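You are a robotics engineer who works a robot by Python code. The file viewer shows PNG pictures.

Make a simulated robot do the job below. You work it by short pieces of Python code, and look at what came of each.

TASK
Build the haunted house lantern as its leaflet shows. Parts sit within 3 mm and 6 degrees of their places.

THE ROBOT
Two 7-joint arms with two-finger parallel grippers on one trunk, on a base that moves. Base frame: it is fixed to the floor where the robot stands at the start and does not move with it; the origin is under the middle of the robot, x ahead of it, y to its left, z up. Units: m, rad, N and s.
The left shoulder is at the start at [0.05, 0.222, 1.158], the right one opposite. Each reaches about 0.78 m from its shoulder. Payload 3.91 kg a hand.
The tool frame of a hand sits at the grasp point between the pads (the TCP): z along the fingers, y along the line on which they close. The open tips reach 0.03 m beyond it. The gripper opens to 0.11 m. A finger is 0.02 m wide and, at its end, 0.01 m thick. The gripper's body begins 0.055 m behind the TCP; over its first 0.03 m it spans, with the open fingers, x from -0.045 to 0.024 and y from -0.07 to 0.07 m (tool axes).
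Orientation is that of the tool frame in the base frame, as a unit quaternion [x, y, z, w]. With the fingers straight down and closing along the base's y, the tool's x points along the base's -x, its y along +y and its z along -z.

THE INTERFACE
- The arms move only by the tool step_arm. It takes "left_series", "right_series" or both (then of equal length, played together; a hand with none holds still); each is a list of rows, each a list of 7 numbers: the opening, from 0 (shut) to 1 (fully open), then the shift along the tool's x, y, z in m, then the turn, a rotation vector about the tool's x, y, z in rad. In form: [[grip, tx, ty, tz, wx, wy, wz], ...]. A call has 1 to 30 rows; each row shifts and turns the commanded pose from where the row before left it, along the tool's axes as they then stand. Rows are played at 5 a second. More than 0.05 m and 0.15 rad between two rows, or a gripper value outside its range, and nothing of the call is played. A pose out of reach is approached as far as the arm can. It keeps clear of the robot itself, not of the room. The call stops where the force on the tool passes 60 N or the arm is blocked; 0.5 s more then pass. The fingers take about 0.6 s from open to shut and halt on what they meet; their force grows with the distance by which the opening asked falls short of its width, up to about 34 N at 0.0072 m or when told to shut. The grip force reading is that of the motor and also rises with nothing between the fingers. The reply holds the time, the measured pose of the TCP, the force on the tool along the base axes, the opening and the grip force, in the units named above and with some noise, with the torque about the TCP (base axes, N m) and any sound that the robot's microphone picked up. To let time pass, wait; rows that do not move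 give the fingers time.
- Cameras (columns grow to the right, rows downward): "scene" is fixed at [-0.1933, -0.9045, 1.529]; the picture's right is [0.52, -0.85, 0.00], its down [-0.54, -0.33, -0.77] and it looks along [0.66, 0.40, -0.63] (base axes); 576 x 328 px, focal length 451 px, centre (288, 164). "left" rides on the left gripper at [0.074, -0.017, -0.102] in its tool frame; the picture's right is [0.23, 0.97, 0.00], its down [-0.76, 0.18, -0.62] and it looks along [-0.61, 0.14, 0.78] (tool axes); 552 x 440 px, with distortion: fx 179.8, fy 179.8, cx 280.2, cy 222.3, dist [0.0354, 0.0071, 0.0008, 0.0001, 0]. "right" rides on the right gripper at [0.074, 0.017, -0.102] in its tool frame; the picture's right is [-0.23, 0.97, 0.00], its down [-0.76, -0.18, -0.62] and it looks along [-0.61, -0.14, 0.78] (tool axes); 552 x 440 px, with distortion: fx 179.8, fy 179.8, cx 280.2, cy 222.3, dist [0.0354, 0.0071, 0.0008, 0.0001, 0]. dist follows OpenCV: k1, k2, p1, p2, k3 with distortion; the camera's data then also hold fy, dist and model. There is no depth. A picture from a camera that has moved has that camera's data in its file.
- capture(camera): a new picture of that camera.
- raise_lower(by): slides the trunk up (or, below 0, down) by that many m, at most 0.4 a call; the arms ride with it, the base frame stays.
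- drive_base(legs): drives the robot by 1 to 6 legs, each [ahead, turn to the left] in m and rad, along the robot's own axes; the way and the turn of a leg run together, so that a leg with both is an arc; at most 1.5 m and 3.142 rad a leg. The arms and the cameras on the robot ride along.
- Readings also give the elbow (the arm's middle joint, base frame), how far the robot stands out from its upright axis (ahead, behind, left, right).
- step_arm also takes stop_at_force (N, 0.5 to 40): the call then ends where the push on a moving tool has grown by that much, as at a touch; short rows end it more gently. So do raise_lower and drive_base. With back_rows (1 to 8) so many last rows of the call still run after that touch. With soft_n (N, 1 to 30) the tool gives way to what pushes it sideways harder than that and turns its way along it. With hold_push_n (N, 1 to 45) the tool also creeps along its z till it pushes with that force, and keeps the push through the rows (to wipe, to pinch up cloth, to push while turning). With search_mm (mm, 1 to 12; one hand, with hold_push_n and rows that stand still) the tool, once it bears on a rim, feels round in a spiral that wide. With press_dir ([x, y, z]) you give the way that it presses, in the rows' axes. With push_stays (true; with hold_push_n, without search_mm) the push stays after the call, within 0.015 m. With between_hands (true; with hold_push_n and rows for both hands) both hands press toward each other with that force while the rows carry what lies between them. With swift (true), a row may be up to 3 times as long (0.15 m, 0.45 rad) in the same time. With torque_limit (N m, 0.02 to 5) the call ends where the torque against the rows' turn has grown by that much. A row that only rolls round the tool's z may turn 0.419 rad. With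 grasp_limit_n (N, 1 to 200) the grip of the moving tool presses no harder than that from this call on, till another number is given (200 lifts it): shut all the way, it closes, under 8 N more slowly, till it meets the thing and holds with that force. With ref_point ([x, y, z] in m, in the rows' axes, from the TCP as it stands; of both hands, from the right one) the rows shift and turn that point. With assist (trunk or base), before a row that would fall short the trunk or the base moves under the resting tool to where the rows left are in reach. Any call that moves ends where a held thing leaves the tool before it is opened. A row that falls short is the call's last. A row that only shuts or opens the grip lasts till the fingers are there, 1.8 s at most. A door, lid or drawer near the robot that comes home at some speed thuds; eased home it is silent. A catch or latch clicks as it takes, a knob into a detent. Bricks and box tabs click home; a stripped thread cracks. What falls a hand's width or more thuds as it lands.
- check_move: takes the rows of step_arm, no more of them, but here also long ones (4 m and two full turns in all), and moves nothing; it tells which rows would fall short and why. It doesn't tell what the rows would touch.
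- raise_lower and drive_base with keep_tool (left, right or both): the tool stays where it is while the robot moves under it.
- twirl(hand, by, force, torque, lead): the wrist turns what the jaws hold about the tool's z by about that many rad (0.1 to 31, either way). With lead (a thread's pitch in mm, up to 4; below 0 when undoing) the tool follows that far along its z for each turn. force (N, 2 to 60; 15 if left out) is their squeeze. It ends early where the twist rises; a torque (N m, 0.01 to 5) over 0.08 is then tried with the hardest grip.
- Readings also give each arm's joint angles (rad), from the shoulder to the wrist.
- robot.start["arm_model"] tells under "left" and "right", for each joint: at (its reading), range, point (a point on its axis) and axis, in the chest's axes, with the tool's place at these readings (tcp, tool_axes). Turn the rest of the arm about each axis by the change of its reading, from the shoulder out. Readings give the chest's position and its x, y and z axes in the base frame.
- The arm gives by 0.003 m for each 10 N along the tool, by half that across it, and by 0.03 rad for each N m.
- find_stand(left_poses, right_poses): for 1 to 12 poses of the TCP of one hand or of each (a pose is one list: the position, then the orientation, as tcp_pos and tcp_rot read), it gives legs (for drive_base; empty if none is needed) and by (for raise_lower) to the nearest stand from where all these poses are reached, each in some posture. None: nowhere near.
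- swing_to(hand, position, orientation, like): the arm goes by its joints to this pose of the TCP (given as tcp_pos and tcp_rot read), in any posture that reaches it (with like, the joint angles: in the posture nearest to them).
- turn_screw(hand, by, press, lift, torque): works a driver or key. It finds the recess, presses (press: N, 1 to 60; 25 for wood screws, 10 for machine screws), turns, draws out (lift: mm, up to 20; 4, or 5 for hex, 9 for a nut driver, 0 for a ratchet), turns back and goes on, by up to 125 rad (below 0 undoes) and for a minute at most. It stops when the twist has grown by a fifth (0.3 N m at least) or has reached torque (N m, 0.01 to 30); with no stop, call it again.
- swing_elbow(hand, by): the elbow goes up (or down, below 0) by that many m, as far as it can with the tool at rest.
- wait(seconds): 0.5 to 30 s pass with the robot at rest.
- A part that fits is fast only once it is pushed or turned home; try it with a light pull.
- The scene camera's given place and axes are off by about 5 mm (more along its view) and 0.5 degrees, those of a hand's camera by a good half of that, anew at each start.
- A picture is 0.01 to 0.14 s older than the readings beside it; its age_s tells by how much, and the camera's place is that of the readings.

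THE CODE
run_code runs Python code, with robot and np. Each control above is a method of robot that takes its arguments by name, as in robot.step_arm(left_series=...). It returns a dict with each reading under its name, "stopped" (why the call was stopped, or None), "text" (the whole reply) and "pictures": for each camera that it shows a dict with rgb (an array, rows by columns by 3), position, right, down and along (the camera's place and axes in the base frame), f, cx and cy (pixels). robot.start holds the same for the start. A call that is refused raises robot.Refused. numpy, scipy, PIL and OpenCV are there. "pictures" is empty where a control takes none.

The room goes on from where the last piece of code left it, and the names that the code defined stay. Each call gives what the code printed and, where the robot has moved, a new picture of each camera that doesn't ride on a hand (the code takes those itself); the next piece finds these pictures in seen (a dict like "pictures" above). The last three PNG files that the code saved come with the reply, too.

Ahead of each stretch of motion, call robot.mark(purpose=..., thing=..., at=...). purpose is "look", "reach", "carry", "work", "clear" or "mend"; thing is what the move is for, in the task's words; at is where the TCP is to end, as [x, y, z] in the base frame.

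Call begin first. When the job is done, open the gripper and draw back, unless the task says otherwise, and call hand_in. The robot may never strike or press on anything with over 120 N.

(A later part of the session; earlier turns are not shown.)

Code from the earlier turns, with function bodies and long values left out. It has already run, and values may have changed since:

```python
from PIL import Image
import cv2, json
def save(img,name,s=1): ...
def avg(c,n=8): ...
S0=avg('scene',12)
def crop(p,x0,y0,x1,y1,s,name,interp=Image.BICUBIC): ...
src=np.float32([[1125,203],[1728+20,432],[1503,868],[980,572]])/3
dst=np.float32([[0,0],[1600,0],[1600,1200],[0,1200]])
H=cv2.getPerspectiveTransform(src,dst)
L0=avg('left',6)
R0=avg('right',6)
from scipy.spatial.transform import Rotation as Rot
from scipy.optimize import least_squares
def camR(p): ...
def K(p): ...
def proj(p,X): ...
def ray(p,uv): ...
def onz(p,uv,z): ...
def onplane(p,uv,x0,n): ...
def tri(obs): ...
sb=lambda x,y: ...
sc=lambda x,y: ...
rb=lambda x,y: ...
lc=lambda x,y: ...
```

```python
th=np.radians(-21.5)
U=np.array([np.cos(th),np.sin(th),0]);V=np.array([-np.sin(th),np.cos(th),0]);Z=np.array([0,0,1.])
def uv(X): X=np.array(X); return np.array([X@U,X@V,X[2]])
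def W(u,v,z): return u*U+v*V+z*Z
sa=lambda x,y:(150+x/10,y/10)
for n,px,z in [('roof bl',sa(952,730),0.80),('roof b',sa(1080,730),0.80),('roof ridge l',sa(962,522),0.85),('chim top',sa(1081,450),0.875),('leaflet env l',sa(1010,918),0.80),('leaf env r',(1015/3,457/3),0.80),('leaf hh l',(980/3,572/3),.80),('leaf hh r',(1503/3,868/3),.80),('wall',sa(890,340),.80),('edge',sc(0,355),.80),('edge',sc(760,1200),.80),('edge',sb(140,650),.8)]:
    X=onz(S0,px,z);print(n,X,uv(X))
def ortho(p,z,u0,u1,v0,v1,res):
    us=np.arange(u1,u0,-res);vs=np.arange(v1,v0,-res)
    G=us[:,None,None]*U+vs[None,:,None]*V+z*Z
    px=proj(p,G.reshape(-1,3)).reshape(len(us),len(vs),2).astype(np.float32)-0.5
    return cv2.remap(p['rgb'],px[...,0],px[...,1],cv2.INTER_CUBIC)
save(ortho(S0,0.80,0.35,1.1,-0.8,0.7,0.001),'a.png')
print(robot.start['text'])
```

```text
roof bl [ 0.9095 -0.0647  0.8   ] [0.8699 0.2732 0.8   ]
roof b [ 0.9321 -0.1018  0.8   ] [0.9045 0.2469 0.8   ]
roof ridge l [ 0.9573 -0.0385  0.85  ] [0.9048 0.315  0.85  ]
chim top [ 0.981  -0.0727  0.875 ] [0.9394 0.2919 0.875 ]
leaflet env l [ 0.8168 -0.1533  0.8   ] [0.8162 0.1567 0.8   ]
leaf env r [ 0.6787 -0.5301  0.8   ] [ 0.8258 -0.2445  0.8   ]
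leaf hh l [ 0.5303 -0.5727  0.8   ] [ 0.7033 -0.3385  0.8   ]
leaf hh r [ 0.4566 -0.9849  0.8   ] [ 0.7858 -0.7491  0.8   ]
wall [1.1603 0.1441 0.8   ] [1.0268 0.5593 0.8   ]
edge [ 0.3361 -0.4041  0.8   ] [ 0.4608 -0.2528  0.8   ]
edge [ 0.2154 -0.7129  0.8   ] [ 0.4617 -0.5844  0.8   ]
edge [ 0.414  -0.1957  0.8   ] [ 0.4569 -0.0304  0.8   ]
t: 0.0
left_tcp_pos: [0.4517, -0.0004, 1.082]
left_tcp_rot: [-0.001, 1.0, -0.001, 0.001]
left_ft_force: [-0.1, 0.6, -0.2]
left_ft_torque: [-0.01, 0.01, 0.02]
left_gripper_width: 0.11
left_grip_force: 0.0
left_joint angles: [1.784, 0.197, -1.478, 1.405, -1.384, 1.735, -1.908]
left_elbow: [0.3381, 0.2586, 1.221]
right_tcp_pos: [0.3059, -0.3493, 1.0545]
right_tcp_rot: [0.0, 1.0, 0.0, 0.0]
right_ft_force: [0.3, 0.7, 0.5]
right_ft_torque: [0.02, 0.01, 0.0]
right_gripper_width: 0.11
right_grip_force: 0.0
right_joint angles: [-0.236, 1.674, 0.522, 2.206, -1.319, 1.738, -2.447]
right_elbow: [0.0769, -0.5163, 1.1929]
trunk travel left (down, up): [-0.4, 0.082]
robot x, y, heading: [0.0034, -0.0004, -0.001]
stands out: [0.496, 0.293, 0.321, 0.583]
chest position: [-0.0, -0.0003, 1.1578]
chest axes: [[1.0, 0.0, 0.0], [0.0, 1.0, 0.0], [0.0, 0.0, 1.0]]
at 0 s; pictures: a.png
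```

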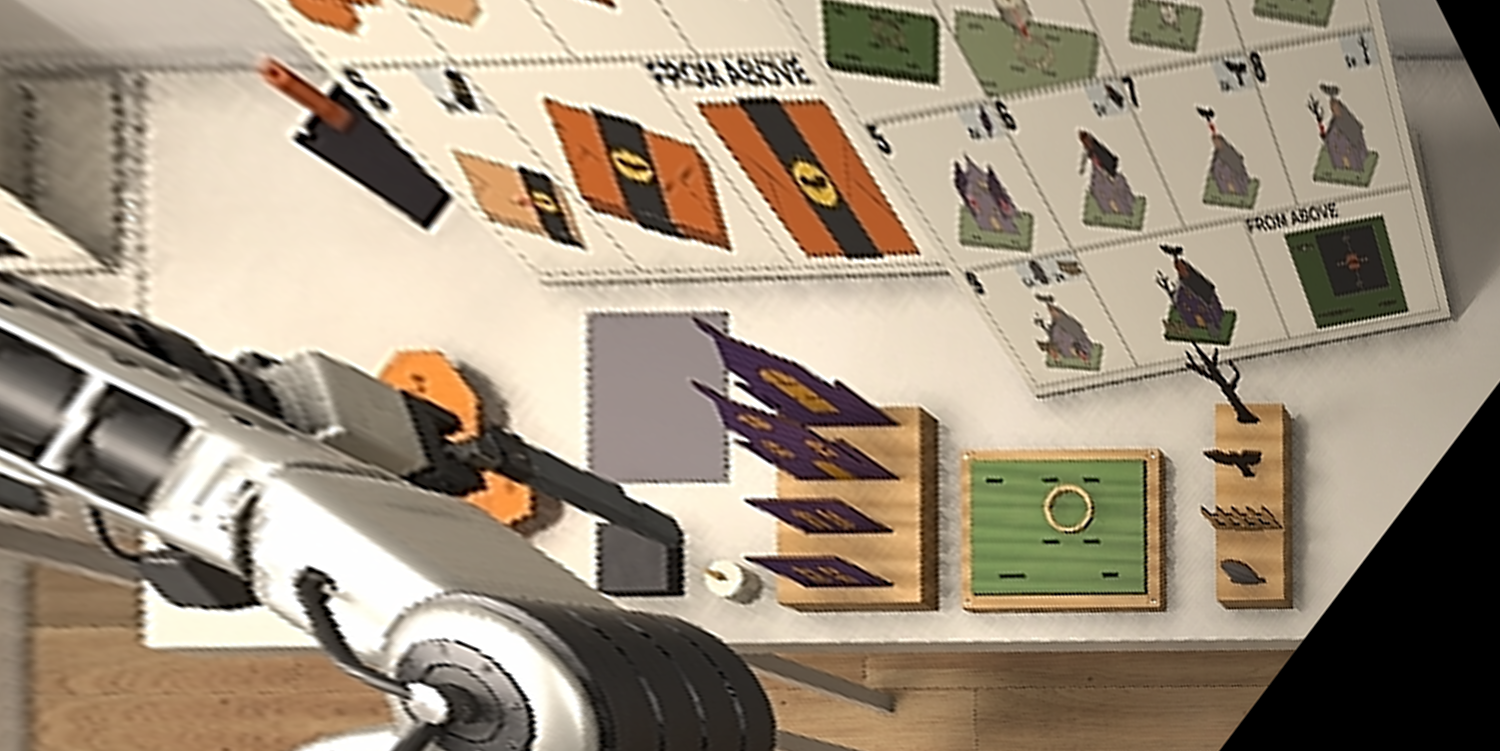

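```python
import time
rs=[robot.capture(camera='right') for i in range(20)]
print(rs[0]['text']); print(rs[0].keys())
for k in rs[0]:
    if k in('text','pictures','stopped'): continue
    try:
        a=np.array([r[k] for r in rs],float); print(k,a.mean(0),a.std(0))
    except Exception as e: print(k,e)
for k in ['position','right','along']:
    a=np.array([r['pictures']['right'][k] for r in rs]); print(k,a.mean(0),a.std(0))
print('knee',tri([(S0,(110,312)),(R0,(352,5))]))
for px in [(475/3,722/3),(540/3,637/3)]:
    X=onz(S0,px,0);print(X,uv(X))
X=onz(R0,(355/2,143/2),0);print(X,uv(X))
X=onz(R0,(225/2,167/2),0);print(X,uv(X))
X=onz(R0,(800/2,268/2),0);print(X,uv(X))
```

```text
taken
dict_keys(['stopped', 'text', 'taken', 'pictures'])
taken could not convert string to float: ''
position [ 0.2335 -0.3328  1.1576] [0. 0. 0.]
right [ 0.2269  0.9739 -0.0012] [0. 0. 0.]
along [ 0.6061 -0.1423 -0.7825] [0. 0. 0.]
knee (array([ 0.149 , -0.1283,  0.4385]), array([-0.1   ,  0.004 , -0.0859,  0.1504]))
[0.6463 0.2785 0.    ] [0.4992 0.496  0.    ]
[0.8292 0.3153 0.    ] [0.656  0.5973 0.    ]
[ 0.1122 -0.8147  0.    ] [ 0.403  -0.7169  0.    ]
[ 0.0918 -1.1492  0.    ] [ 0.5066 -1.0356  0.    ]
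[0.6488 0.2828 0.    ] [0.5    0.5009 0.    ]
at 0 s; pictures: none, as the robot has not moved
```

```python
def grid(img,u1,v1,res,step=0.01,s=1):
    img=img.copy();h,w=img.shape[:2]
    k0=int(np.floor(u1/step))
    for k in range(k0,k0-200,-1):
        y=int(round((u1-k*step)/res))
        if y>=h:break
        cv2.line(img,(0,y),(12,y),(255,0,0),1);cv2.putText(img,'%.3f'%(k*step),(14,y+4),0,0.4,(255,0,0),1)
    k0=int(np.floor(v1/step))
    for k in range(k0,k0-200,-1):
        x=int(round((v1-k*step)/res))
        if x>=w:break
        cv2.line(img,(x,0),(x,12),(255,0,0),1)
        if k%2==0: cv2.putText(img,'%.2f'%(k*step),(x-20,24),0,0.4,(255,0,0),1)
    return img
def vortho(p,u,v0,v1,z0,z1,res):
    zs=np.arange(z1,z0,-res);vs=np.arange(v1,v0,-res)
    G=u*U+vs[None,:,None]*V+zs[:,None,None]*Z
    px=proj(p,G.reshape(-1,3)).reshape(len(zs),len(vs),2).astype(np.float32)-0.5
    return grid(cv2.remap(p['rgb'],px[...,0],px[...,1],cv2.INTER_CUBIC),z1,v1,res)
a=grid(ortho(S0,0.814,0.46,0.70,-0.64,0.0,0.0004),0.70,0.0,0.0004)
b=grid(ortho(R0,0.814,0.46,0.70,-0.64,0.0,0.0004),0.70,0.0,0.0004)
save(np.vstack([a,b]),'a.png')
zr=0.819
for n,px in dict(s1l=sb(483,716),s1r=sb(672,900),s2l=sb(665,636),s2r=sb(857,808),fl=sb(828,540),fr=sb(1050,740),br=sb(1225,657),tombr=sc(893,1010),fencer=sc(1110,940),fencel=sc(922,762),bat=sc(1175,757),treer=sc(1345,665)).items():
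    print(n,uv(onz(S0,px,zr)))
```

```text
s1l [ 0.5042 -0.1271  0.819 ]
s1r [ 0.5063 -0.2119  0.819 ]
s2l [ 0.5556 -0.1274  0.819 ]
s2r [ 0.5582 -0.2108  0.819 ]
fl [ 0.609  -0.1193  0.819 ]
fr [ 0.6091 -0.2181  0.819 ]
br [ 0.6617 -0.2184  0.819 ]
tombr [ 0.5089 -0.5743  0.819 ]
fencer [ 0.5617 -0.5906  0.819 ]
fencel [ 0.5612 -0.5257  0.819 ]
bat [ 0.6115 -0.562   0.819 ]
treer [ 0.6658 -0.5673  0.819 ]
at 0 s; pictures: a.png
```

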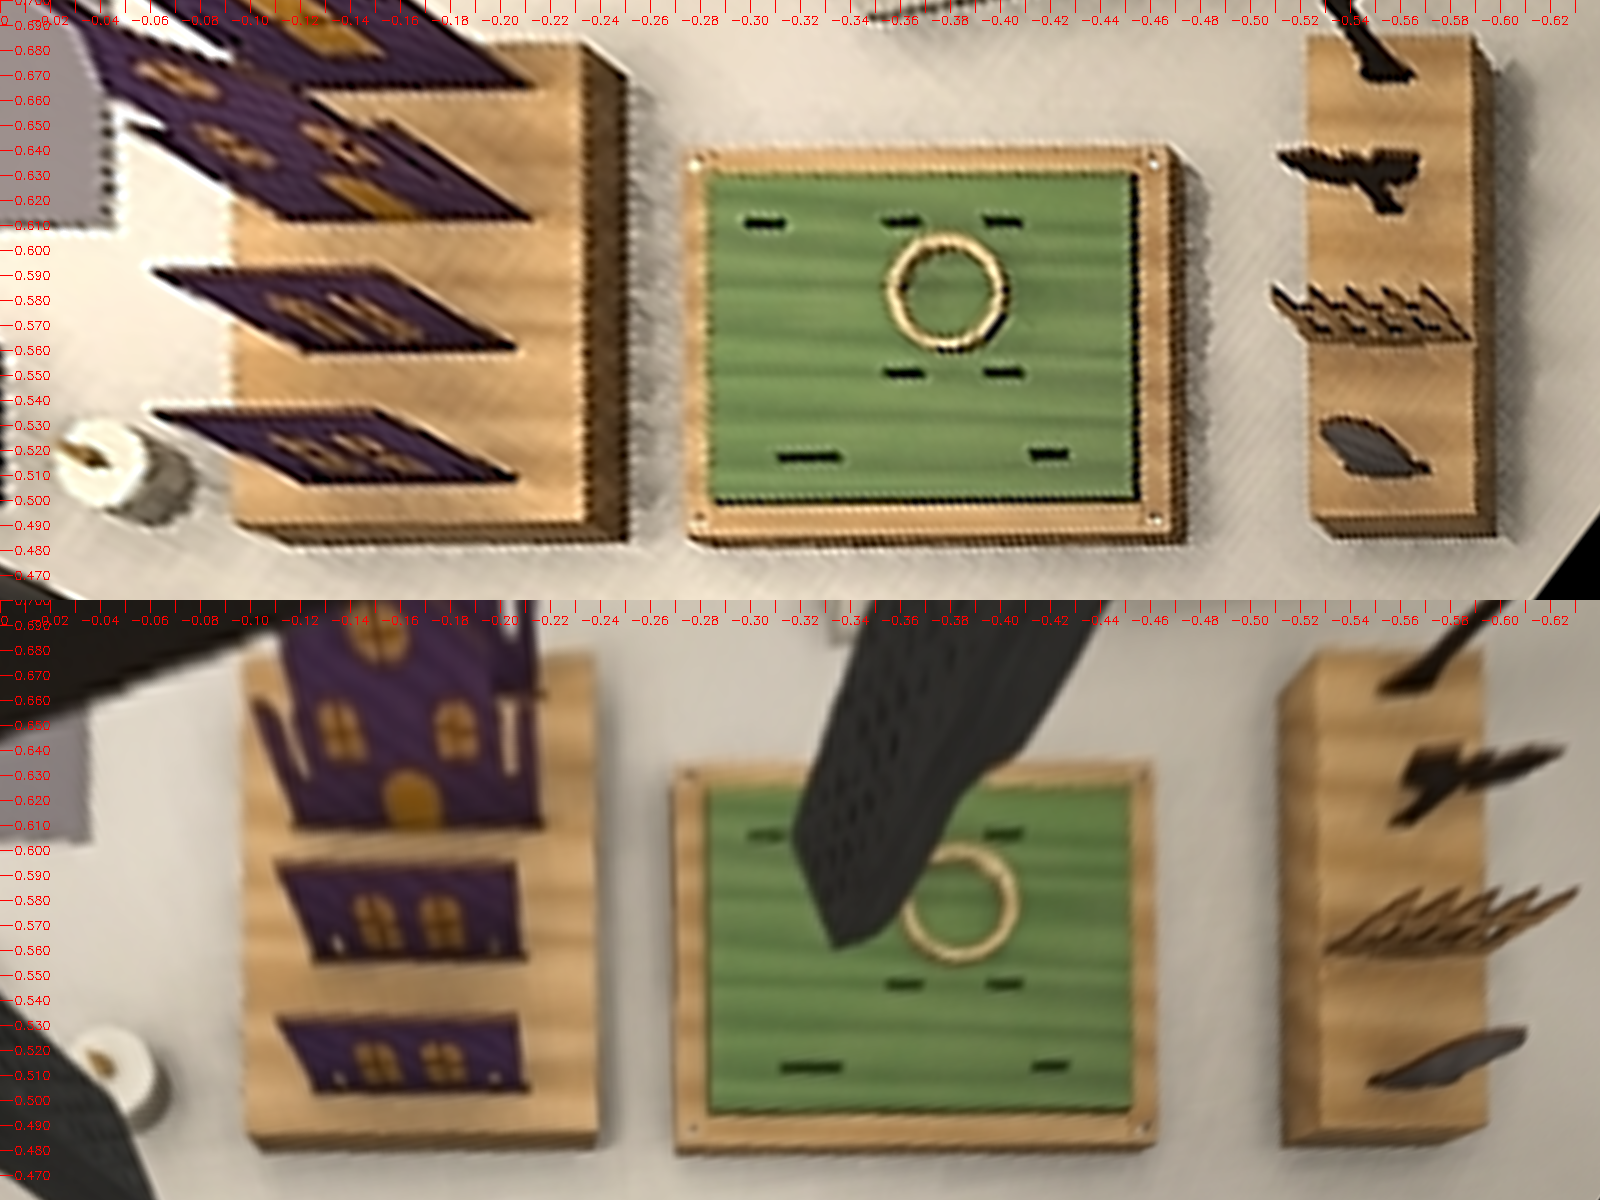

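```python
ims=[vortho(S0,u,-0.24,-0.09,0.80,0.96,0.0004) for u in (0.506,0.558,0.610,0.662)]
ims2=[vortho(S0,u,-0.635,-0.485,0.80,0.96,0.0004) for u in (0.510,0.562,0.614,0.666)]
save(np.vstack([np.hstack(ims),np.hstack(ims2)]),'a.png')
ims=[vortho(R0,u,-0.24,-0.09,0.80,0.96,0.0004) for u in (0.503,0.555,0.607,0.659)]
ims2=[vortho(R0,u,-0.635,-0.485,0.80,0.96,0.0004) for u in (0.505,0.557,0.609,0.661)]
save(np.vstack([np.hstack(ims),np.hstack(ims2)]),'b.png')
```

```text
Traceback (most recent call last):
  File "code8", line 4, in <module>
    save(np.vstack([np.hstack(ims),np.hstack(ims2)]),'a.png')
         ~~~~~~~~~^^^^^^^^^^^^^^^^^^^^^^^^^^^^^^^^^^
ValueError: all the input array dimensions except for the concatenation axis must match exactly, but along dimension 1, the array at index 0 has size 1500 and the array at index 1 has size 1504
at 0 s; pictures: none, as the robot has not moved
```

```python
def mosaic(rows):
    rr=[]
    for r in rows:
        h=max(i.shape[0] for i in r); rr.append(np.hstack([np.pad(i,((0,h-i.shape[0]),(0,2),(0,0))) for i in r]))
    w=max(i.shape[1] for i in rr); return np.vstack([np.pad(i,((0,2),(0,w-i.shape[1]),(0,0))) for i in rr])
ims=[vortho(S0,u,-0.24,-0.09,0.80,0.96,0.0004) for u in (0.506,0.558,0.610,0.662)]
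ims2=[vortho(S0,u,-0.635,-0.485,0.80,0.96,0.0004) for u in (0.510,0.562,0.614,0.666)]
save(mosaic([ims,ims2]),'a.png')
ims=[vortho(R0,u,-0.24,-0.09,0.80,0.96,0.0004) for u in (0.503,0.555,0.607,0.659)]
ims2=[vortho(R0,u,-0.635,-0.485,0.80,0.96,0.0004) for u in (0.505,0.557,0.609,0.661)]
save(mosaic([ims,ims2]),'b.png')
```

```text
at 0 s; pictures: a.png, b.png
```

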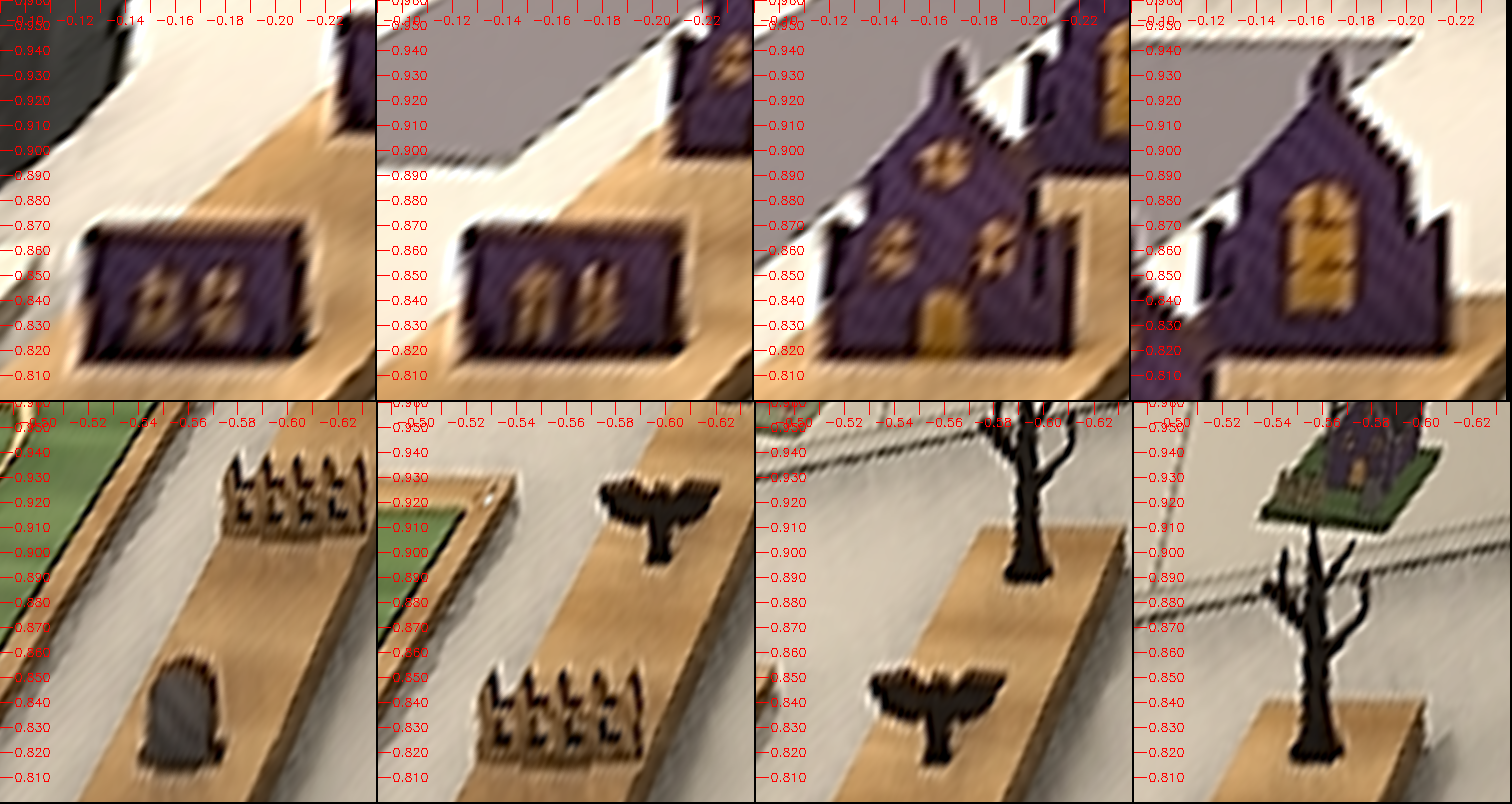

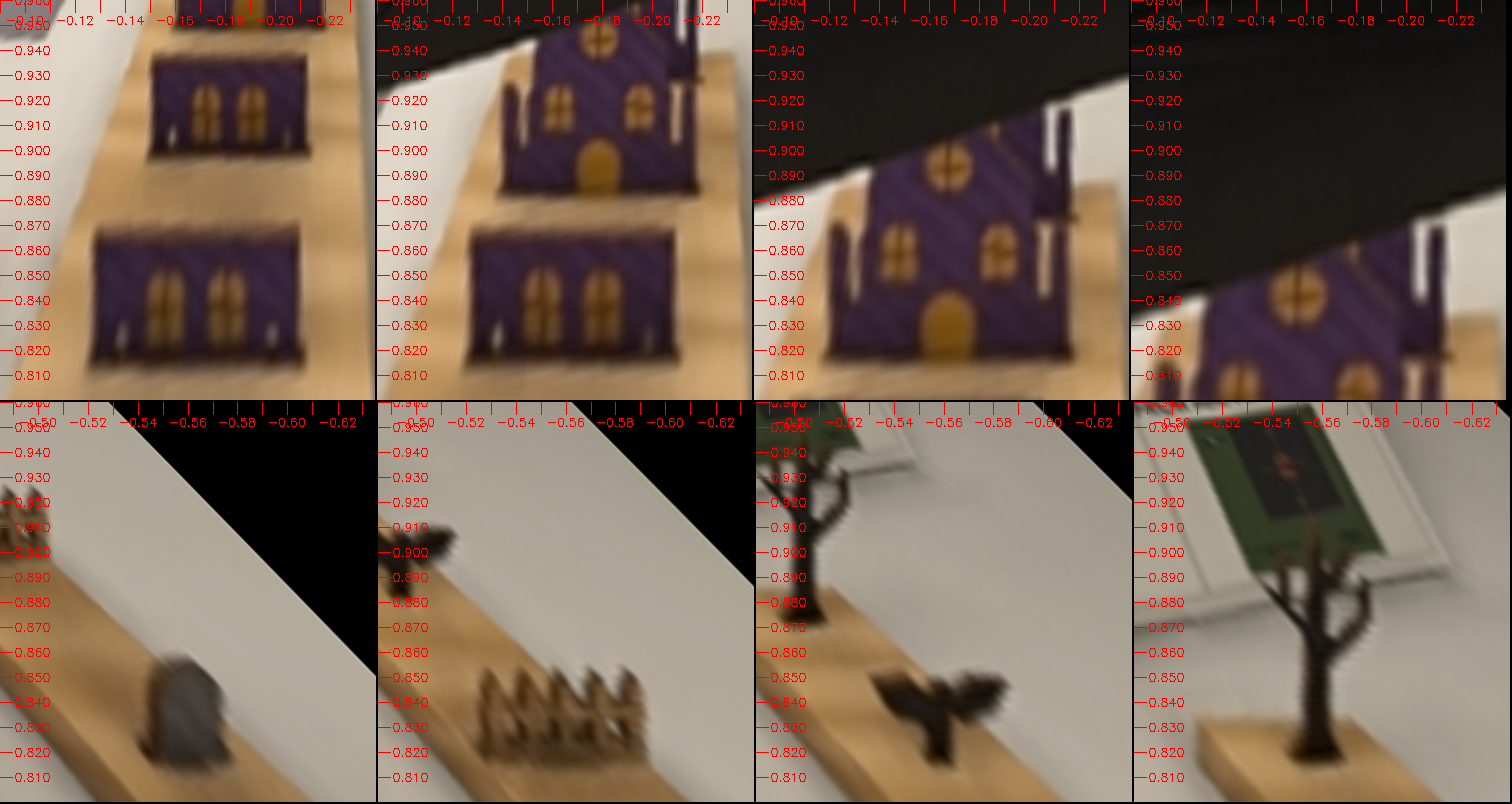

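```python
from scipy.spatial.transform import Slerp
from scipy.interpolate import CubicSpline, PchipInterpolator
AM=robot.start['arm_model']
def fk(hand,q,chest=(np.array([0,0,1.1578]),np.eye(3)),full=False):
    m=AM[hand];R=np.eye(3);t=np.zeros(3);pts=[]
    for i in range(7):
        p=np.array(m['point'][i]);a=np.array(m['axis'][i]);a=a/np.linalg.norm(a)
        pts.append(R@p+t)
        Ri=Rot.from_rotvec(a*(q[i]-m['at'][i])).as_matrix()
        t=t+R@(p-Ri@p);R=R@Ri
    P=R@np.array(m['tcp'])+t;A=R@np.array(m['tool_axes']).T
    c,C=chest
    if full: return c+C@P,C@A,[c+C@p for p in pts]
    return c+C@P,C@A
def down(ang):
    # ang: direction of the tool's x in degrees from +u (counter-clockwise)
    a=np.radians(ang);x=np.cos(a)*U+np.sin(a)*V;z=-Z
    return Rot.from_matrix(np.array([x,np.cross(z,x),z]).T)
CMD={h:[np.array(robot.start[h+'_tcp_pos']),Rot.from_quat([0,1,0,0]),1.0] for h in('left','right')}
CMD['right'][0]=np.array([0.3061,-0.3501,1.055]);CMD['left'][0]=np.array([0.4515,-0.0002,1.0823])
LOG=[];LAST=robot.start
def path(hand,wps,vmax=0.04,wmax=0.13,nmin=2,ease=True,start=None):
    """wps: list of (pos,Rot or None,grip or None). Smooth curve through them; returns list of poses"""
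    p0,R0_,g0=start or CMD[hand]
    Ps=[p0];Rs=[R0_];Gs=[g0]
    for w in wps:
        Ps.append(np.array(w[0],float));Rs.append(w[1] if len(w)>1 and w[1] is not None else Rs[-1]);Gs.append(w[2] if len(w)>2 and w[2] is not None else Gs[-1])
    d=[max(np.linalg.norm(Ps[i+1]-Ps[i])/vmax,(Rs[i].inv()*Rs[i+1]).magnitude()/wmax,1e-3) for i in range(len(wps))]
    s=np.r_[0,np.cumsum(d)]
    Pu=np.array([uv(p) for p in Ps])
    f=PchipInterpolator(s,Pu,axis=0) if len(Ps)>2 else (lambda x:Pu[0]+np.outer(x/s[-1],Pu[1]-Pu[0]))
    sl=Slerp(s,Rot.concatenate(Rs))
    n=max(nmin,int(np.ceil(s[-1]))+(2 if ease else 0))
    while True:
        w=np.ones(n)
        if ease and n>=3:
            w[0]=0.45;w[-1]=0.3
            if n>=5:w[-2]=0.7;w[1]=0.85
        x=np.clip(np.cumsum(w)/w.sum()*s[-1],0,s[-1])
        out=[(W(*p),r,float(g)) for p,r,g in zip(f(x),sl(x),np.interp(x,s,Gs))]
        pp=[(p0,R0_)]+out
        if all(np.linalg.norm(pp[i+1][0]-pp[i][0])<0.049 and (pp[i][1].inv()*pp[i+1][1]).magnitude()<0.148 for i in range(n)):return out
        n+=1
def torows(hand,poses,start=None):
    p,R,g=start or CMD[hand];rows=[]
    for P_,R_,g_ in poses:
        rows.append([float(np.clip(g_,0,1))]+list(map(float,R.inv().apply(P_-p)))+list(map(float,(R.inv()*R_).as_rotvec())));p,R=P_,R_
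    return rows
def report(r,hand):
    p=np.array(r[hand+'_tcp_pos']);R=Rot.from_quat(r[hand+'_tcp_rot'])
    print(hand,'t',r['t'],'uvz',uv(p),'err mm',np.round(uv(p-CMD[hand][0])*1e3,1),'rot err deg',np.round(np.degrees(uv((R*CMD[hand][1].inv()).as_rotvec())),2),'F',np.round(uv(r[hand+'_ft_force']),1),'T',np.round(uv(r[hand+'_ft_torque']),2),'w',r[hand+'_gripper_width'],'gf',r[hand+'_grip_force'],'stopped',r['stopped'])
def play(hand,poses,verbose=False,**kw):
    global LAST
    for i in range(0,len(poses),30):
        ch=poses[i:i+30]
        r=robot.step_arm(**{hand+'_series':torows(hand,ch)},**kw)
        LAST=r;CMD[hand]=[ch[-1][0],ch[-1][1],ch[-1][2]]
        LOG.append((hand,list(CMD[hand]),{k:v for k,v in r.items() if k!='pictures'}))
        report(r,hand)
        extra=[l for l in r['text'].split('\n') if not any(l.startswith(k) for k in('t:','left_','right_','trunk travel','robot x','stands out','chest'))]
        if verbose:print(r['text'])
        elif extra:print(extra)
        if r['stopped']:break
    return r
def check(hand,poses,start=None):
    r=robot.check_move(**{hand+'_series':torows(hand,poses)});print(r['text'])
RV=down(90)
ps=path('right',[(W(0.506,-0.047,0.905),RV,0.58)])
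print(len(ps));check('right',ps)
check('right',[ps[8],ps[-1],(W(.506,-.047,.835),RV,.5),(W(.506,-.047,.93),RV,.5),(W(.52,-.2,.93),RV,.5),(W(.577,-.381,.85),RV,.5),(W(.577,-.381,.99),RV,.5),(W(.66,-.168,.99),RV,.5),(W(.66,-.168,.92),RV,.5),(W(.606,-.381,.99),RV,.5),(W(.577,-.42,.95),down(180),.5),(W(.577,-.344,.95),down(90),.5),(W(.577,-.344,.95),down(0),.5)])
```

```text
17
every row is in reach
right hand would fall short: row 3, 9 (row 3: joint 1, 2 at its end (1 is at the shoulder); short by 0.03 m and 0.0 rad; another posture of the arm reaches the last pose; with assist the robot looks for a place from which the rows are in reach)
at 0 s; pictures: scene
```

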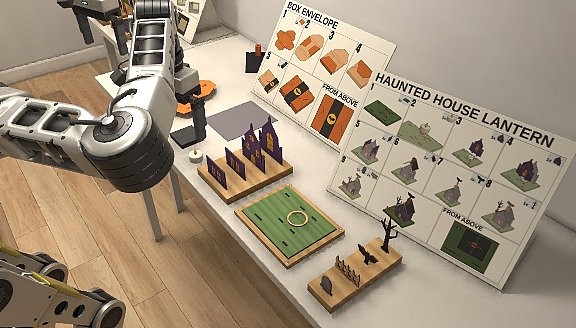

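```python
def ik(hand,P,R,q0,chest=(np.array([0,0,1.1578]),np.eye(3)),elbow_z=None):
    rg=np.array(AM[hand]['range'])
    def res(q):
        p,A,pts=fk(hand,q,chest,True)
        e=list((p-P)*1)+list(Rot.from_matrix(A@R.as_matrix().T).as_rotvec()*0.3)
        if elbow_z is not None:e.append((pts[3][2]-elbow_z)*0.02)
        e+=list((q-q0)*1e-4)
        return np.array(e)
    q0=np.clip(np.array(q0,float),rg[:,0]+1e-3,rg[:,1]-1e-3)
    s=least_squares(res,q0,bounds=(rg[:,0],rg[:,1]))
    p,A,pts=fk(hand,s.x,chest,True)
    return s.x,np.linalg.norm(p-P),np.degrees(Rot.from_matrix(A@R.as_matrix().T).magnitude()),pts[3]
q0=[1.3,0.8,-1.2,1.5,-1.3,1.5,0]
for sg in [1,-1]:
  for ez in [1.10,1.16,1.22]:
    q=[1.3,0.8,sg*1.2,1.5,-1.3,1.5,-0.5]
    for n,P_,R_ in [('hover',W(.506,-.047,.905),RV),('candle',W(.506,-.047,.835),RV),('ring',W(.577,-.381,.85),RV),('gable up',W(.66,-.168,.99),RV),('side',W(.577,-.42,.89),down(180)),('side',W(.577,-.344,.89),down(0))]:
        q,e,a,el=ik('right',P_,R_,q,elbow_z=ez);print(sg,ez,n,np.round(q,2),round(e,4),round(a,1),el)
```

```text
1 1.1 hover [ 1.27  0.86 -1.38  1.74 -1.77  1.57 -0.33] 0.0 0.0 [ 0.251  -0.4348  1.0996]
1 1.1 candle [ 1.31  0.83 -1.64  1.66 -1.78  1.32 -0.33] 0.0 0.0 [ 0.2581 -0.428   1.0999]
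1 1.1 ring [ 0.76  1.32 -0.93  1.22 -1.69  1.37 -1.34] 0.0 0.0 [ 0.1214 -0.5062  1.1005]
1 1.1 gable up [ 1.26  0.73 -0.81  1.   -2.09  1.89 -1.09] 0.0 0.0 [ 0.2753 -0.4091  1.1002]
1 1.1 side [ 1.1   1.41 -1.27  1.18 -1.58  1.39 -3.  ] 0.0016 0.3 [ 0.1122 -0.5129  1.1327]
1 1.1 side [ 0.76  1.3  -0.79  1.35 -1.76  1.51  0.35] 0.0 0.0 [ 0.124  -0.5055  1.1002]
1 1.16 hover [ 1.6   0.85 -1.82  1.74 -1.59  1.35 -0.31] 0.0 0.0 [ 0.2604 -0.4338  1.1594]
1 1.16 candle [ 1.62  0.76 -2.09  1.66 -1.57  1.08 -0.3 ] 0.0 0.0 [ 0.2781 -0.4145  1.1599]
1 1.16 ring [ 1.73  1.32 -2.21  1.22 -1.35  1.13 -1.35] 0.0 0.0 [ 0.1415 -0.5062  1.1599]
1 1.16 gable up [ 1.58  0.83 -1.49  1.   -1.61  1.64 -1.02] 0.0 0.0 [ 0.2661 -0.4279  1.1603]
1 1.16 side [ 1.16  1.41 -1.35  1.18 -1.56  1.38 -3.  ] 0.0016 0.3 [ 0.1127 -0.513   1.1352]
1 1.16 side [ 1.69  1.35 -1.98  1.35 -1.48  1.28  0.36] 0.0 0.0 [ 0.1342 -0.5084  1.1595]
1 1.22 hover [ 1.9   0.75 -2.23  1.74 -1.39  1.11 -0.33] 0.0 0.0 [ 0.27   -0.4141  1.2193]
1 1.22 candle [ 1.88  0.58 -2.51  1.66 -1.3   0.81 -0.35] 0.0 0.0 [ 0.2985 -0.3752  1.2199]
1 1.22 ring [ 1.95  1.25 -2.57  1.22 -1.2   1.03 -1.38] 0.0 0.0 [ 0.154  -0.5009  1.1812]
1 1.22 gable up [ 1.9   0.77 -2.17  1.   -1.17  1.4  -1.07] 0.0 0.0 [ 0.2673 -0.417   1.2201]
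1 1.22 side [ 1.22  1.41 -1.42  1.18 -1.55  1.37 -3.  ] 0.0016 0.4 [ 0.1132 -0.5131  1.1377]
1 1.22 side [ 2.1   1.25 -2.57  1.35 -1.29  1.14  0.33] 0.0 0.0 [ 0.1479 -0.5015  1.1954]
-1 1.1 hover [ 1.27  0.86 -1.38  1.74 -1.77  1.57 -0.33] 0.0 0.0 [ 0.2511 -0.4349  1.1   ]
-1 1.1 candle [ 1.31  0.83 -1.64  1.66 -1.78  1.32 -0.33] 0.0 0.0 [ 0.2581 -0.428   1.0999]
-1 1.1 ring [ 0.76  1.32 -0.93  1.22 -1.69  1.37 -1.34] 0.0 0.0 [ 0.1214 -0.5062  1.1005]
-1 1.1 gable up [ 1.26  0.73 -0.81  1.   -2.09  1.89 -1.09] 0.0 0.0 [ 0.2753 -0.4091  1.1002]
-1 1.1 side [ 1.1   1.41 -1.27  1.18 -1.58  1.39 -3.  ] 0.0016 0.3 [ 0.1122 -0.5129  1.1327]
-1 1.1 side [ 0.76  1.3  -0.79  1.35 -1.76  1.51  0.35] 0.0 0.0 [ 0.124  -0.5055  1.1002]
-1 1.16 hover [ 1.6   0.85 -1.82  1.74 -1.59  1.34 -0.31] 0.0 0.0 [ 0.2604 -0.4337  1.1599]
-1 1.16 candle [ 1.62  0.76 -2.09  1.66 -1.57  1.08 -0.3 ] 0.0 0.0 [ 0.2781 -0.4145  1.1599]
-1 1.16 ring [ 1.73  1.32 -2.21  1.22 -1.35  1.13 -1.35] 0.0 0.0 [ 0.1415 -0.5062  1.1599]
-1 1.16 gable up [ 1.58  0.83 -1.49  1.   -1.61  1.64 -1.02] 0.0 0.0 [ 0.2661 -0.4279  1.1603]
-1 1.16 side [ 1.16  1.41 -1.35  1.18 -1.56  1.38 -3.  ] 0.0016 0.3 [ 0.1127 -0.513   1.1352]
-1 1.16 side [ 1.69  1.35 -1.98  1.35 -1.48  1.28  0.36] 0.0 0.0 [ 0.1342 -0.5084  1.1595]
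-1 1.22 hover [ 1.9   0.75 -2.24  1.74 -1.39  1.11 -0.33] 0.0 0.0 [ 0.2701 -0.4139  1.2197]
-1 1.22 candle [ 1.88  0.58 -2.51  1.66 -1.3   0.81 -0.35] 0.0 0.0 [ 0.2985 -0.3752  1.2199]
-1 1.22 ring [ 1.95  1.25 -2.57  1.22 -1.2   1.03 -1.38] 0.0 0.0 [ 0.154  -0.5009  1.1812]
-1 1.22 gable up [ 1.9   0.77 -2.17  1.   -1.17  1.4  -1.07] 0.0 0.0 [ 0.2673 -0.417   1.2201]
-1 1.22 side [ 1.22  1.41 -1.42  1.18 -1.55  1.37 -3.  ] 0.0016 0.4 [ 0.1132 -0.5131  1.1377]
-1 1.22 side [ 2.1   1.25 -2.57  1.35 -1.29  1.14  0.33] 0.0 0.0 [ 0.1479 -0.5015  1.1954]
at 0 s; pictures: none, as the robot has not moved
```

```python
qs=np.array(robot.start['right_joint angles'])
Ph=W(.506,-.047,.93)
qh,e,a,el=ik('right',Ph,RV,[1.6,.85,-1.82,1.74,-1.59,1.35,-.31],elbow_z=1.15);print(qh,e,a,el)
for t in np.linspace(0,1,11):
    p,A,pts=fk('right',qs+(qh-qs)*t,full=True);print(round(t,1),uv(p),uv(A[:,2]),uv(p+A@[0.074,0.017,-0.102]),uv(pts[3]))
print(uv(robot.start['left_tcp_pos']))
```

```text
[ 1.5417  0.8742 -1.6557  1.7535 -1.6089  1.4689 -0.3133] 1.0704192122033643e-08 6.032687453619644e-07 [ 0.2562 -0.4377  1.1501]
0.0 [ 0.4136 -0.2143  1.0558] [ 0.0002 -0.0011 -1.    ] [ 0.3385 -0.2256  1.1578] [ 0.2606 -0.4533  1.1932]
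0.1 [ 0.4231 -0.2191  1.0378] [-0.0257  0.077  -0.9967] [ 0.3505 -0.2166  1.1422] [ 0.2554 -0.4579  1.1696]
0.2 [ 0.432  -0.2148  1.0175] [-0.0528  0.1523 -0.9869] [ 0.3677 -0.2015  1.1264] [ 0.257  -0.4571  1.1451]
0.3 [ 0.4406 -0.2013  0.9968] [-0.0814  0.2166 -0.9729] [ 0.3882 -0.1803  1.1108] [ 0.2653 -0.4509  1.1223]
0.4 [ 0.4487 -0.1798  0.9777] [-0.1105  0.2626 -0.9586] [ 0.4102 -0.153   1.0958] [ 0.2796 -0.4395  1.1035]
0.5 [ 0.456  -0.1526  0.9613] [-0.1368  0.2846 -0.9488] [ 0.4317 -0.1206  1.0819] [ 0.2986 -0.4238  1.0907]
0.6 [ 0.4625 -0.1229  0.9482] [-0.1549  0.2794 -0.9476] [ 0.4513 -0.0847  1.069 ] [ 0.3207 -0.4044  1.0855]
0.7 [ 0.4689 -0.0943  0.9384] [-0.1571  0.2461 -0.9564] [ 0.4687 -0.0482  1.057 ] [ 0.3438 -0.3825  1.0888]
0.8 [ 0.4767 -0.0702  0.9317] [-0.1356  0.186  -0.9732] [ 0.4847 -0.015   1.046 ] [ 0.3658 -0.3593  1.101 ]
0.9 [ 0.4883 -0.0537  0.9284] [-0.0841  0.1024 -0.9912] [0.5019 0.0113 1.0369] [ 0.3848 -0.3359  1.1217]
1.0 [ 0.506 -0.047  0.93 ] [ 0.  0. -1.] [0.523 0.027 1.032] [ 0.3988 -0.3133  1.1501]
[0.4204 0.1652 1.082 ]
at 0 s; pictures: none, as the robot has not moved
```

```python
VIEWS=[]
def snap(hand,n=4,tag=''):
    p=avg(hand,n);p['hand']=hand;p['tag']=tag
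    p['cmd']=(CMD[hand][0].copy(),CMD[hand][1]);p['read']={k:v for k,v in LAST.items() if k not in('pictures','arm_model')}
    VIEWS.append(p);return p
for h,p in(('left',L0),('right',R0)):
    p['hand']=h;p['tag']='start';p['cmd']=(CMD[h][0].copy(),CMD[h][1]);p['read']={k:v for k,v in robot.start.items() if k not in('pictures','arm_model')};VIEWS.append(p)
robot.mark(purpose='reach',thing='tea light',at=list(map(float,W(.506,-.047,.835))))
r=robot.swing_to(hand='right',position=list(map(float,Ph)),orientation=list(map(float,RV.as_quat())),like=list(map(float,qh)))
LAST=r;CMD['right']=[Ph,RV,1.0];print(r['text']);report(r,'right')
R1=snap('right',tag='over candle');save(R1['rgb'],'a.png',3)
```

```text
t: 3.9
left_tcp_pos: [0.4517, -0.0004, 1.082]
left_tcp_rot: [-0.001, 1.0, -0.001, 0.001]
left_ft_force: [-0.7, -0.1, 0.5]
left_ft_torque: [0.01, 0.01, 0.0]
left_gripper_width: 0.11
left_grip_force: 0.0
left_joint angles: [1.806, 0.195, -1.491, 1.396, -1.363, 1.733, -1.913]
left_elbow: [0.3391, 0.2598, 1.2215]
right_tcp_pos: [0.4538, -0.2289, 0.9298]
right_tcp_rot: [0.828, 0.561, 0.0, 0.002]
right_ft_force: [-0.5, -0.8, -0.3]
right_ft_torque: [0.03, -0.03, -0.01]
right_gripper_width: 0.11
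right_grip_force: 0.0
right_joint angles: [-1.143, 2.396, 0.874, 1.754, -1.312, 1.141, -0.349]
right_elbow: [0.2651, -0.4144, 1.2324]
trunk travel left (down, up): [-0.4, 0.082]
robot x, y, heading: [0.0034, -0.0004, -0.001]
stands out: [0.523, 0.293, 0.321, 0.487]
chest position: [-0.0004, -0.0002, 1.1519]
chest axes: [[1.0, 0.0, 0.0], [0.0, 1.0, 0.0], [0.0, 0.0, 1.0]]
right t 3.9 uvz [ 0.5061 -0.0467  0.9298] err mm [ 0.1  0.3 -0.2] rot err deg [-0.13 -0.19 -0.26] F [-0.2 -0.9 -0.3] T [ 0.04 -0.02 -0.01] w 0.11 gf 0.0 stopped None
at 4 s; pictures: scene, a.png
```

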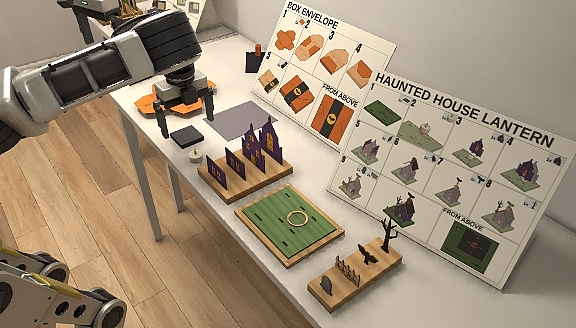

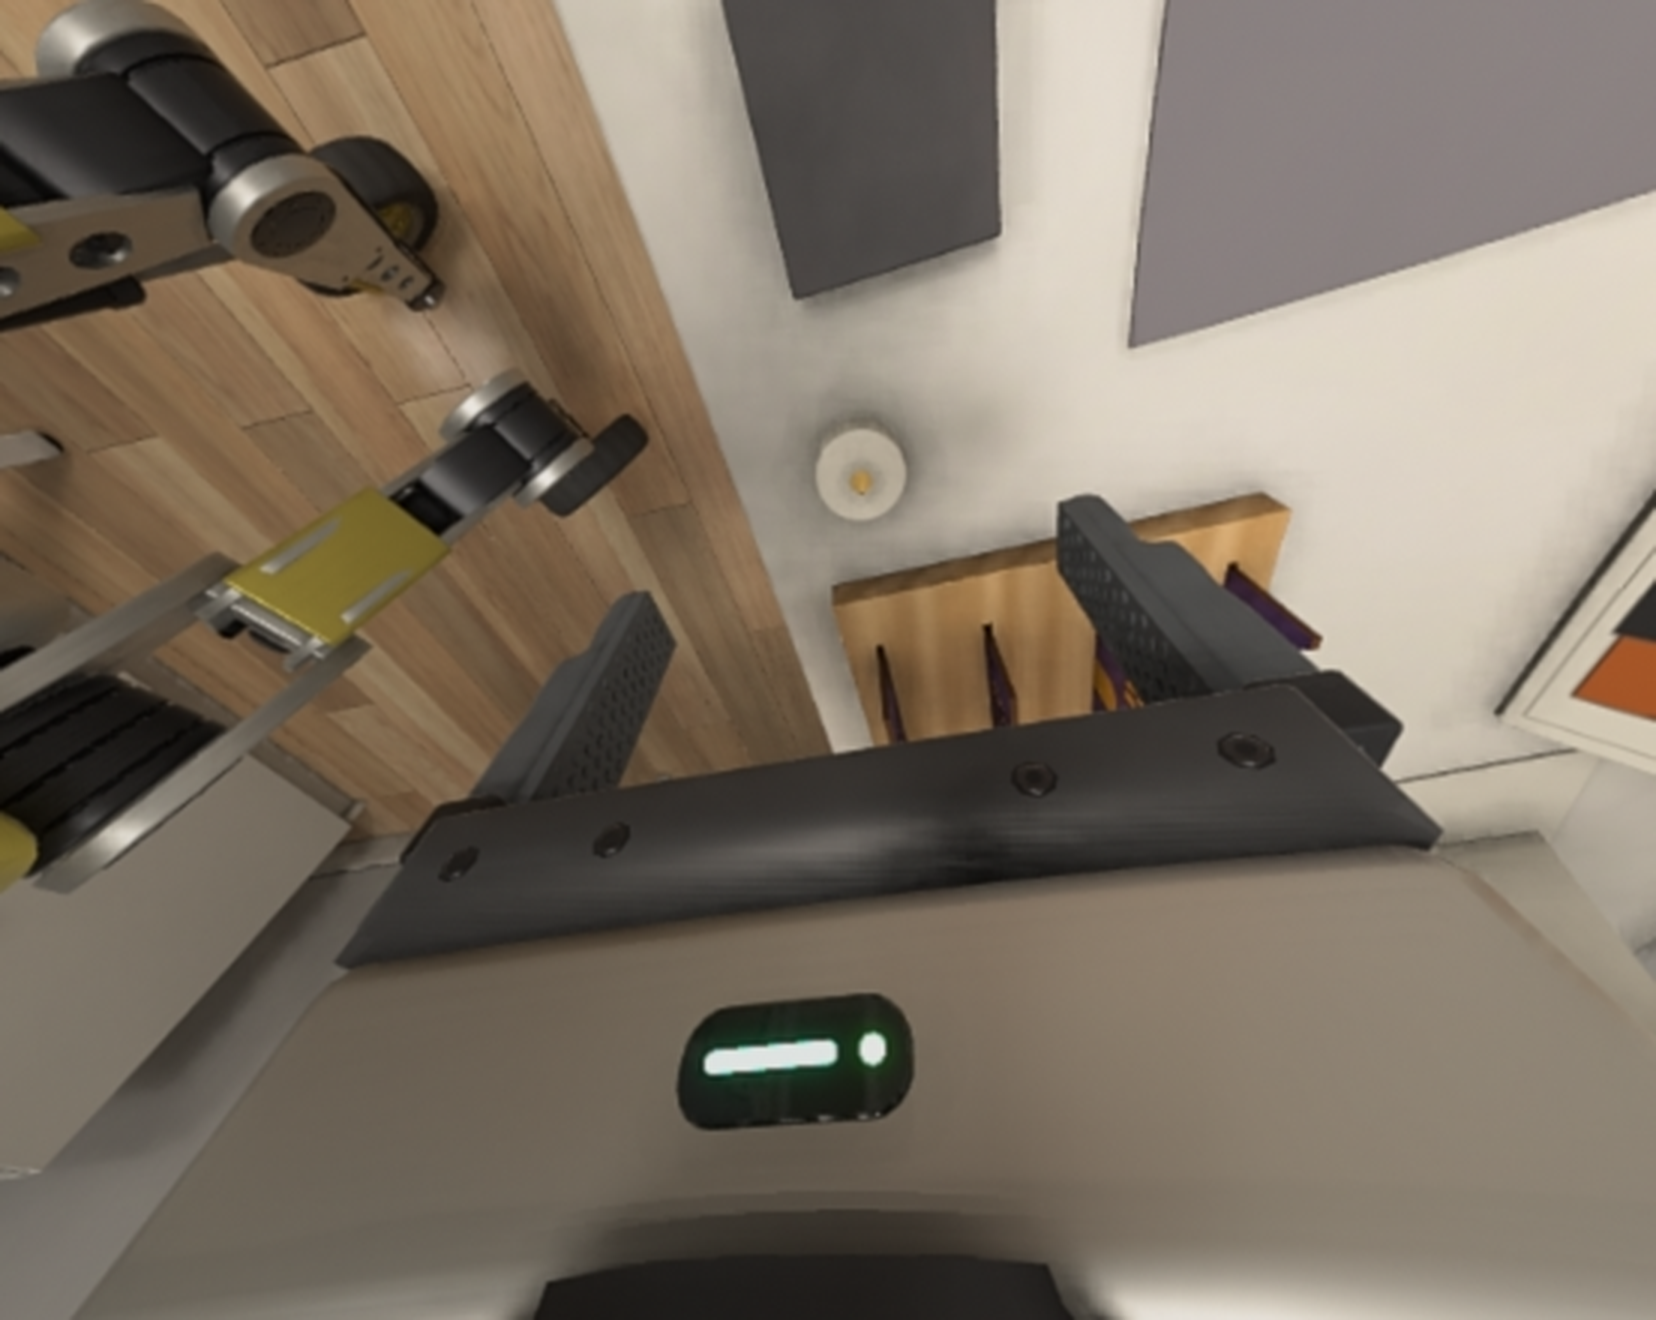

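```python
qn=np.array(LAST['right_joint angles'])
tests=[('candle',W(.506,-.047,.83),RV),('ring',W(.577,-.381,.845),RV),('gable',W(.66,-.168,.915),RV),('gable up',W(.66,-.168,.97),RV),('gable set',W(.606,-.381,.91),RV),('fr gable up',W(.546,-.381,.97),RV),('side pick',W(.505,-.168,.875),RV),('side',W(.577,-.344,.89),down(0)),('side up',W(.577,-.344,.97),down(0)),('side pick',W(.557,-.168,.875),down(-90)),('side',W(.577,-.42,.89),down(0))]
for cz in [1.10,1.07,1.04]:
    q=qn.copy()
    for n,P_,R_ in tests:
        q,e,a,el=ik('right',P_,R_,q,chest=(np.array([0,0,cz]),np.eye(3)),elbow_z=cz+0.11);print(cz,n,np.round(q,2),round(e,4),round(a,1),el)
crop(R1,255,125,320,190,16,'a.png')
for z in(0.815,0.82,0.825):print(uv(onz(R1,(861/3,474/3),z)))
print(tri([(R1,(861/3,474/3)),(L0,lc(556,374))]))
X,e=tri([(R1,(1131/3,347/3)),(L0,lc(585,608))]);print('mat',uv(X),e)
X,e=tri([(R1,(1131/3,347/3)),(R0,rb(1502,537))]);print('mat',uv(X),e)
X,e=tri([(R1,(835/3,603/3)),(R0,rb(1449,302))]);print('rack',uv(X),e)
X,e=tri([(R1,(835/3,603/3)),(L0,lc(376,176))]);print('rack',uv(X),e)
```

```text
1.1 candle [-1.09  2.57  0.58  1.72 -1.18  0.86 -0.4 ] 0.0 0.0 [ 0.2846 -0.3751  1.203 ]
1.1 ring [-0.81  2.23 -0.16  1.28 -0.6   0.86 -1.62] 0.0 0.0 [ 0.1929 -0.4602  1.2093]
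1.1 gable [-1.08  2.57  0.38  1.01 -0.67  1.17 -1.22] 0.0 0.0 [ 0.2821 -0.378   1.2041]
1.1 gable up [-1.04  2.49  0.6   0.98 -0.86  1.35 -1.16] 0.0 0.0 [ 0.2683 -0.3932  1.2101]
1.1 gable set [-0.76  2.17  0.04  1.13 -0.76  1.13 -1.57] 0.0 0.0 [ 0.1808 -0.4668  1.2098]
1.1 fr gable up [-0.18  1.97 -0.08  1.45 -1.14  1.37 -1.34] 0.0 0.0 [ 0.0901 -0.4966  1.2101]
1.1 side pick [-0.8   2.18  0.42  1.87 -1.27  1.02 -0.62] 0.0 0.0 [ 0.1897 -0.4617  1.2101]
1.1 side [-0.65  2.11  0.05  1.39 -0.96  1.06  0.23] 0.0 0.0 [ 0.1587 -0.4773  1.21  ]
1.1 side up [-0.48  2.03  0.21  1.37 -1.11  1.37  0.28] 0.0 0.0 [ 0.1298 -0.4878  1.2101]
1.1 side pick [-0.91  2.29  0.45  1.63 -1.11  1.01  2.35] 0.0 0.0 [ 0.2204 -0.4409  1.2101]
1.1 side [-0.64  2.11 -0.14  1.2  -0.75  1.05 -0.07] 0.0 0.0 [ 0.1565 -0.4785  1.2095]
1.07 candle [-1.05  2.51  0.65  1.75 -1.19  0.96 -0.4 ] 0.0 0.0 [ 0.2727 -0.3875  1.1799]
1.07 ring [-0.68  2.13 -0.07  1.3  -0.81  1.   -1.51] 0.0 0.0 [ 0.1646 -0.4749  1.1797]
1.07 gable [-1.04  2.53  0.48  1.   -0.76  1.26 -1.19] 0.0 0.0 [ 0.2741 -0.3854  1.1802]
1.07 gable up [-1.03  2.47  0.73  0.94 -0.96  1.46 -1.14] 0.0 0.0 [ 0.2645 -0.3978  1.1802]
1.07 gable set [-0.69  2.12  0.13  1.13 -0.89  1.25 -1.52] 0.0 0.0 [ 0.1665 -0.474   1.1798]
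1.07 fr gable up [-0.14  1.96 -0.01  1.43 -1.16  1.47 -1.33] 0.0 0.0 [ 0.0862 -0.4971  1.1801]
1.07 side pick [-0.75  2.13  0.48  1.88 -1.26  1.14 -0.62] 0.0 0.0 [ 0.1764 -0.469   1.1801]
1.07 side [-0.57  2.07  0.11  1.39 -1.03  1.18  0.26] 0.0 0.0 [ 0.1443 -0.483   1.18  ]
1.07 side up [-0.46  2.01  0.29  1.34 -1.14  1.47  0.29] 0.0 0.0 [ 0.1259 -0.4889  1.1801]
1.07 side pick [-0.87  2.23  0.53  1.64 -1.15  1.13  2.36] 0.0 0.0 [ 0.2076 -0.4503  1.1801]
1.07 side [-0.54  2.06 -0.08  1.2  -0.89  1.17 -0.01] 0.0 0.0 [ 0.1386 -0.4852  1.1796]
1.04 candle [-1.03  2.45  0.75  1.76 -1.21  1.08 -0.39] 0.0 0.0 [ 0.2617 -0.4014  1.1499]
1.04 ring [-0.58  2.08 -0.01  1.31 -0.93  1.12 -1.46] 0.0 0.0 [ 0.1458 -0.4825  1.1498]
1.04 gable [-1.03  2.49  0.62  0.97 -0.88  1.37 -1.16] 0.0 0.0 [ 0.2674 -0.3942  1.1502]
1.04 gable up [-1.04  2.46  0.86  0.89 -1.04  1.57 -1.13] 0.0 0.0 [ 0.264  -0.3985  1.1501]
1.04 gable set [-0.65  2.09  0.23  1.11 -0.97  1.36 -1.49] 0.0 0.0 [ 0.1575 -0.4779  1.1498]
1.04 fr gable up [-0.14  1.96  0.09  1.39 -1.18  1.58 -1.33] 0.0 0.0 [ 0.0856 -0.4972  1.15  ]
1.04 side pick [-0.71  2.1   0.55  1.88 -1.25  1.25 -0.63] 0.0 0.0 [ 0.1664 -0.4739  1.1501]
1.04 side [-0.51  2.04  0.17  1.38 -1.08  1.29  0.28] 0.0 0.0 [ 0.1343 -0.4864  1.15  ]
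1.04 side up [-0.46  2.    0.4   1.3  -1.17  1.58  0.29] 0.0 0.0 [ 0.1254 -0.4891  1.1501]
1.04 side pick [-0.84  2.2   0.62  1.63 -1.17  1.24  2.37] 0.0 0.0 [ 0.1981 -0.4566  1.1501]
1.04 side [-0.46  2.03 -0.02  1.19 -0.97  1.29  0.02] 0.0 0.0 [ 0.1268 -0.4888  1.1497]
[ 0.5162 -0.0472  0.815 ]
[ 0.5164 -0.0455  0.82  ]
[ 0.5166 -0.0438  0.825 ]
(array([ 0.4591, -0.2391,  0.8056]), array([-0.1523,  3.1719,  2.7371,  2.0898]))
mat [ 0.6233 -0.0365  0.7897] [-1.7756  3.0644  1.3062  1.4172]
mat [ 0.6158 -0.0288  0.8034] [-3.1956 -0.7522 -0.6857  1.1205]
rack [ 0.4892 -0.1014  0.8139] [-2.203  -0.8207 -1.156   1.2569]
rack [ 0.4897 -0.1138  0.8021] [0.3172 1.8784 3.071  1.8214]
at 4 s; pictures: a.png
```

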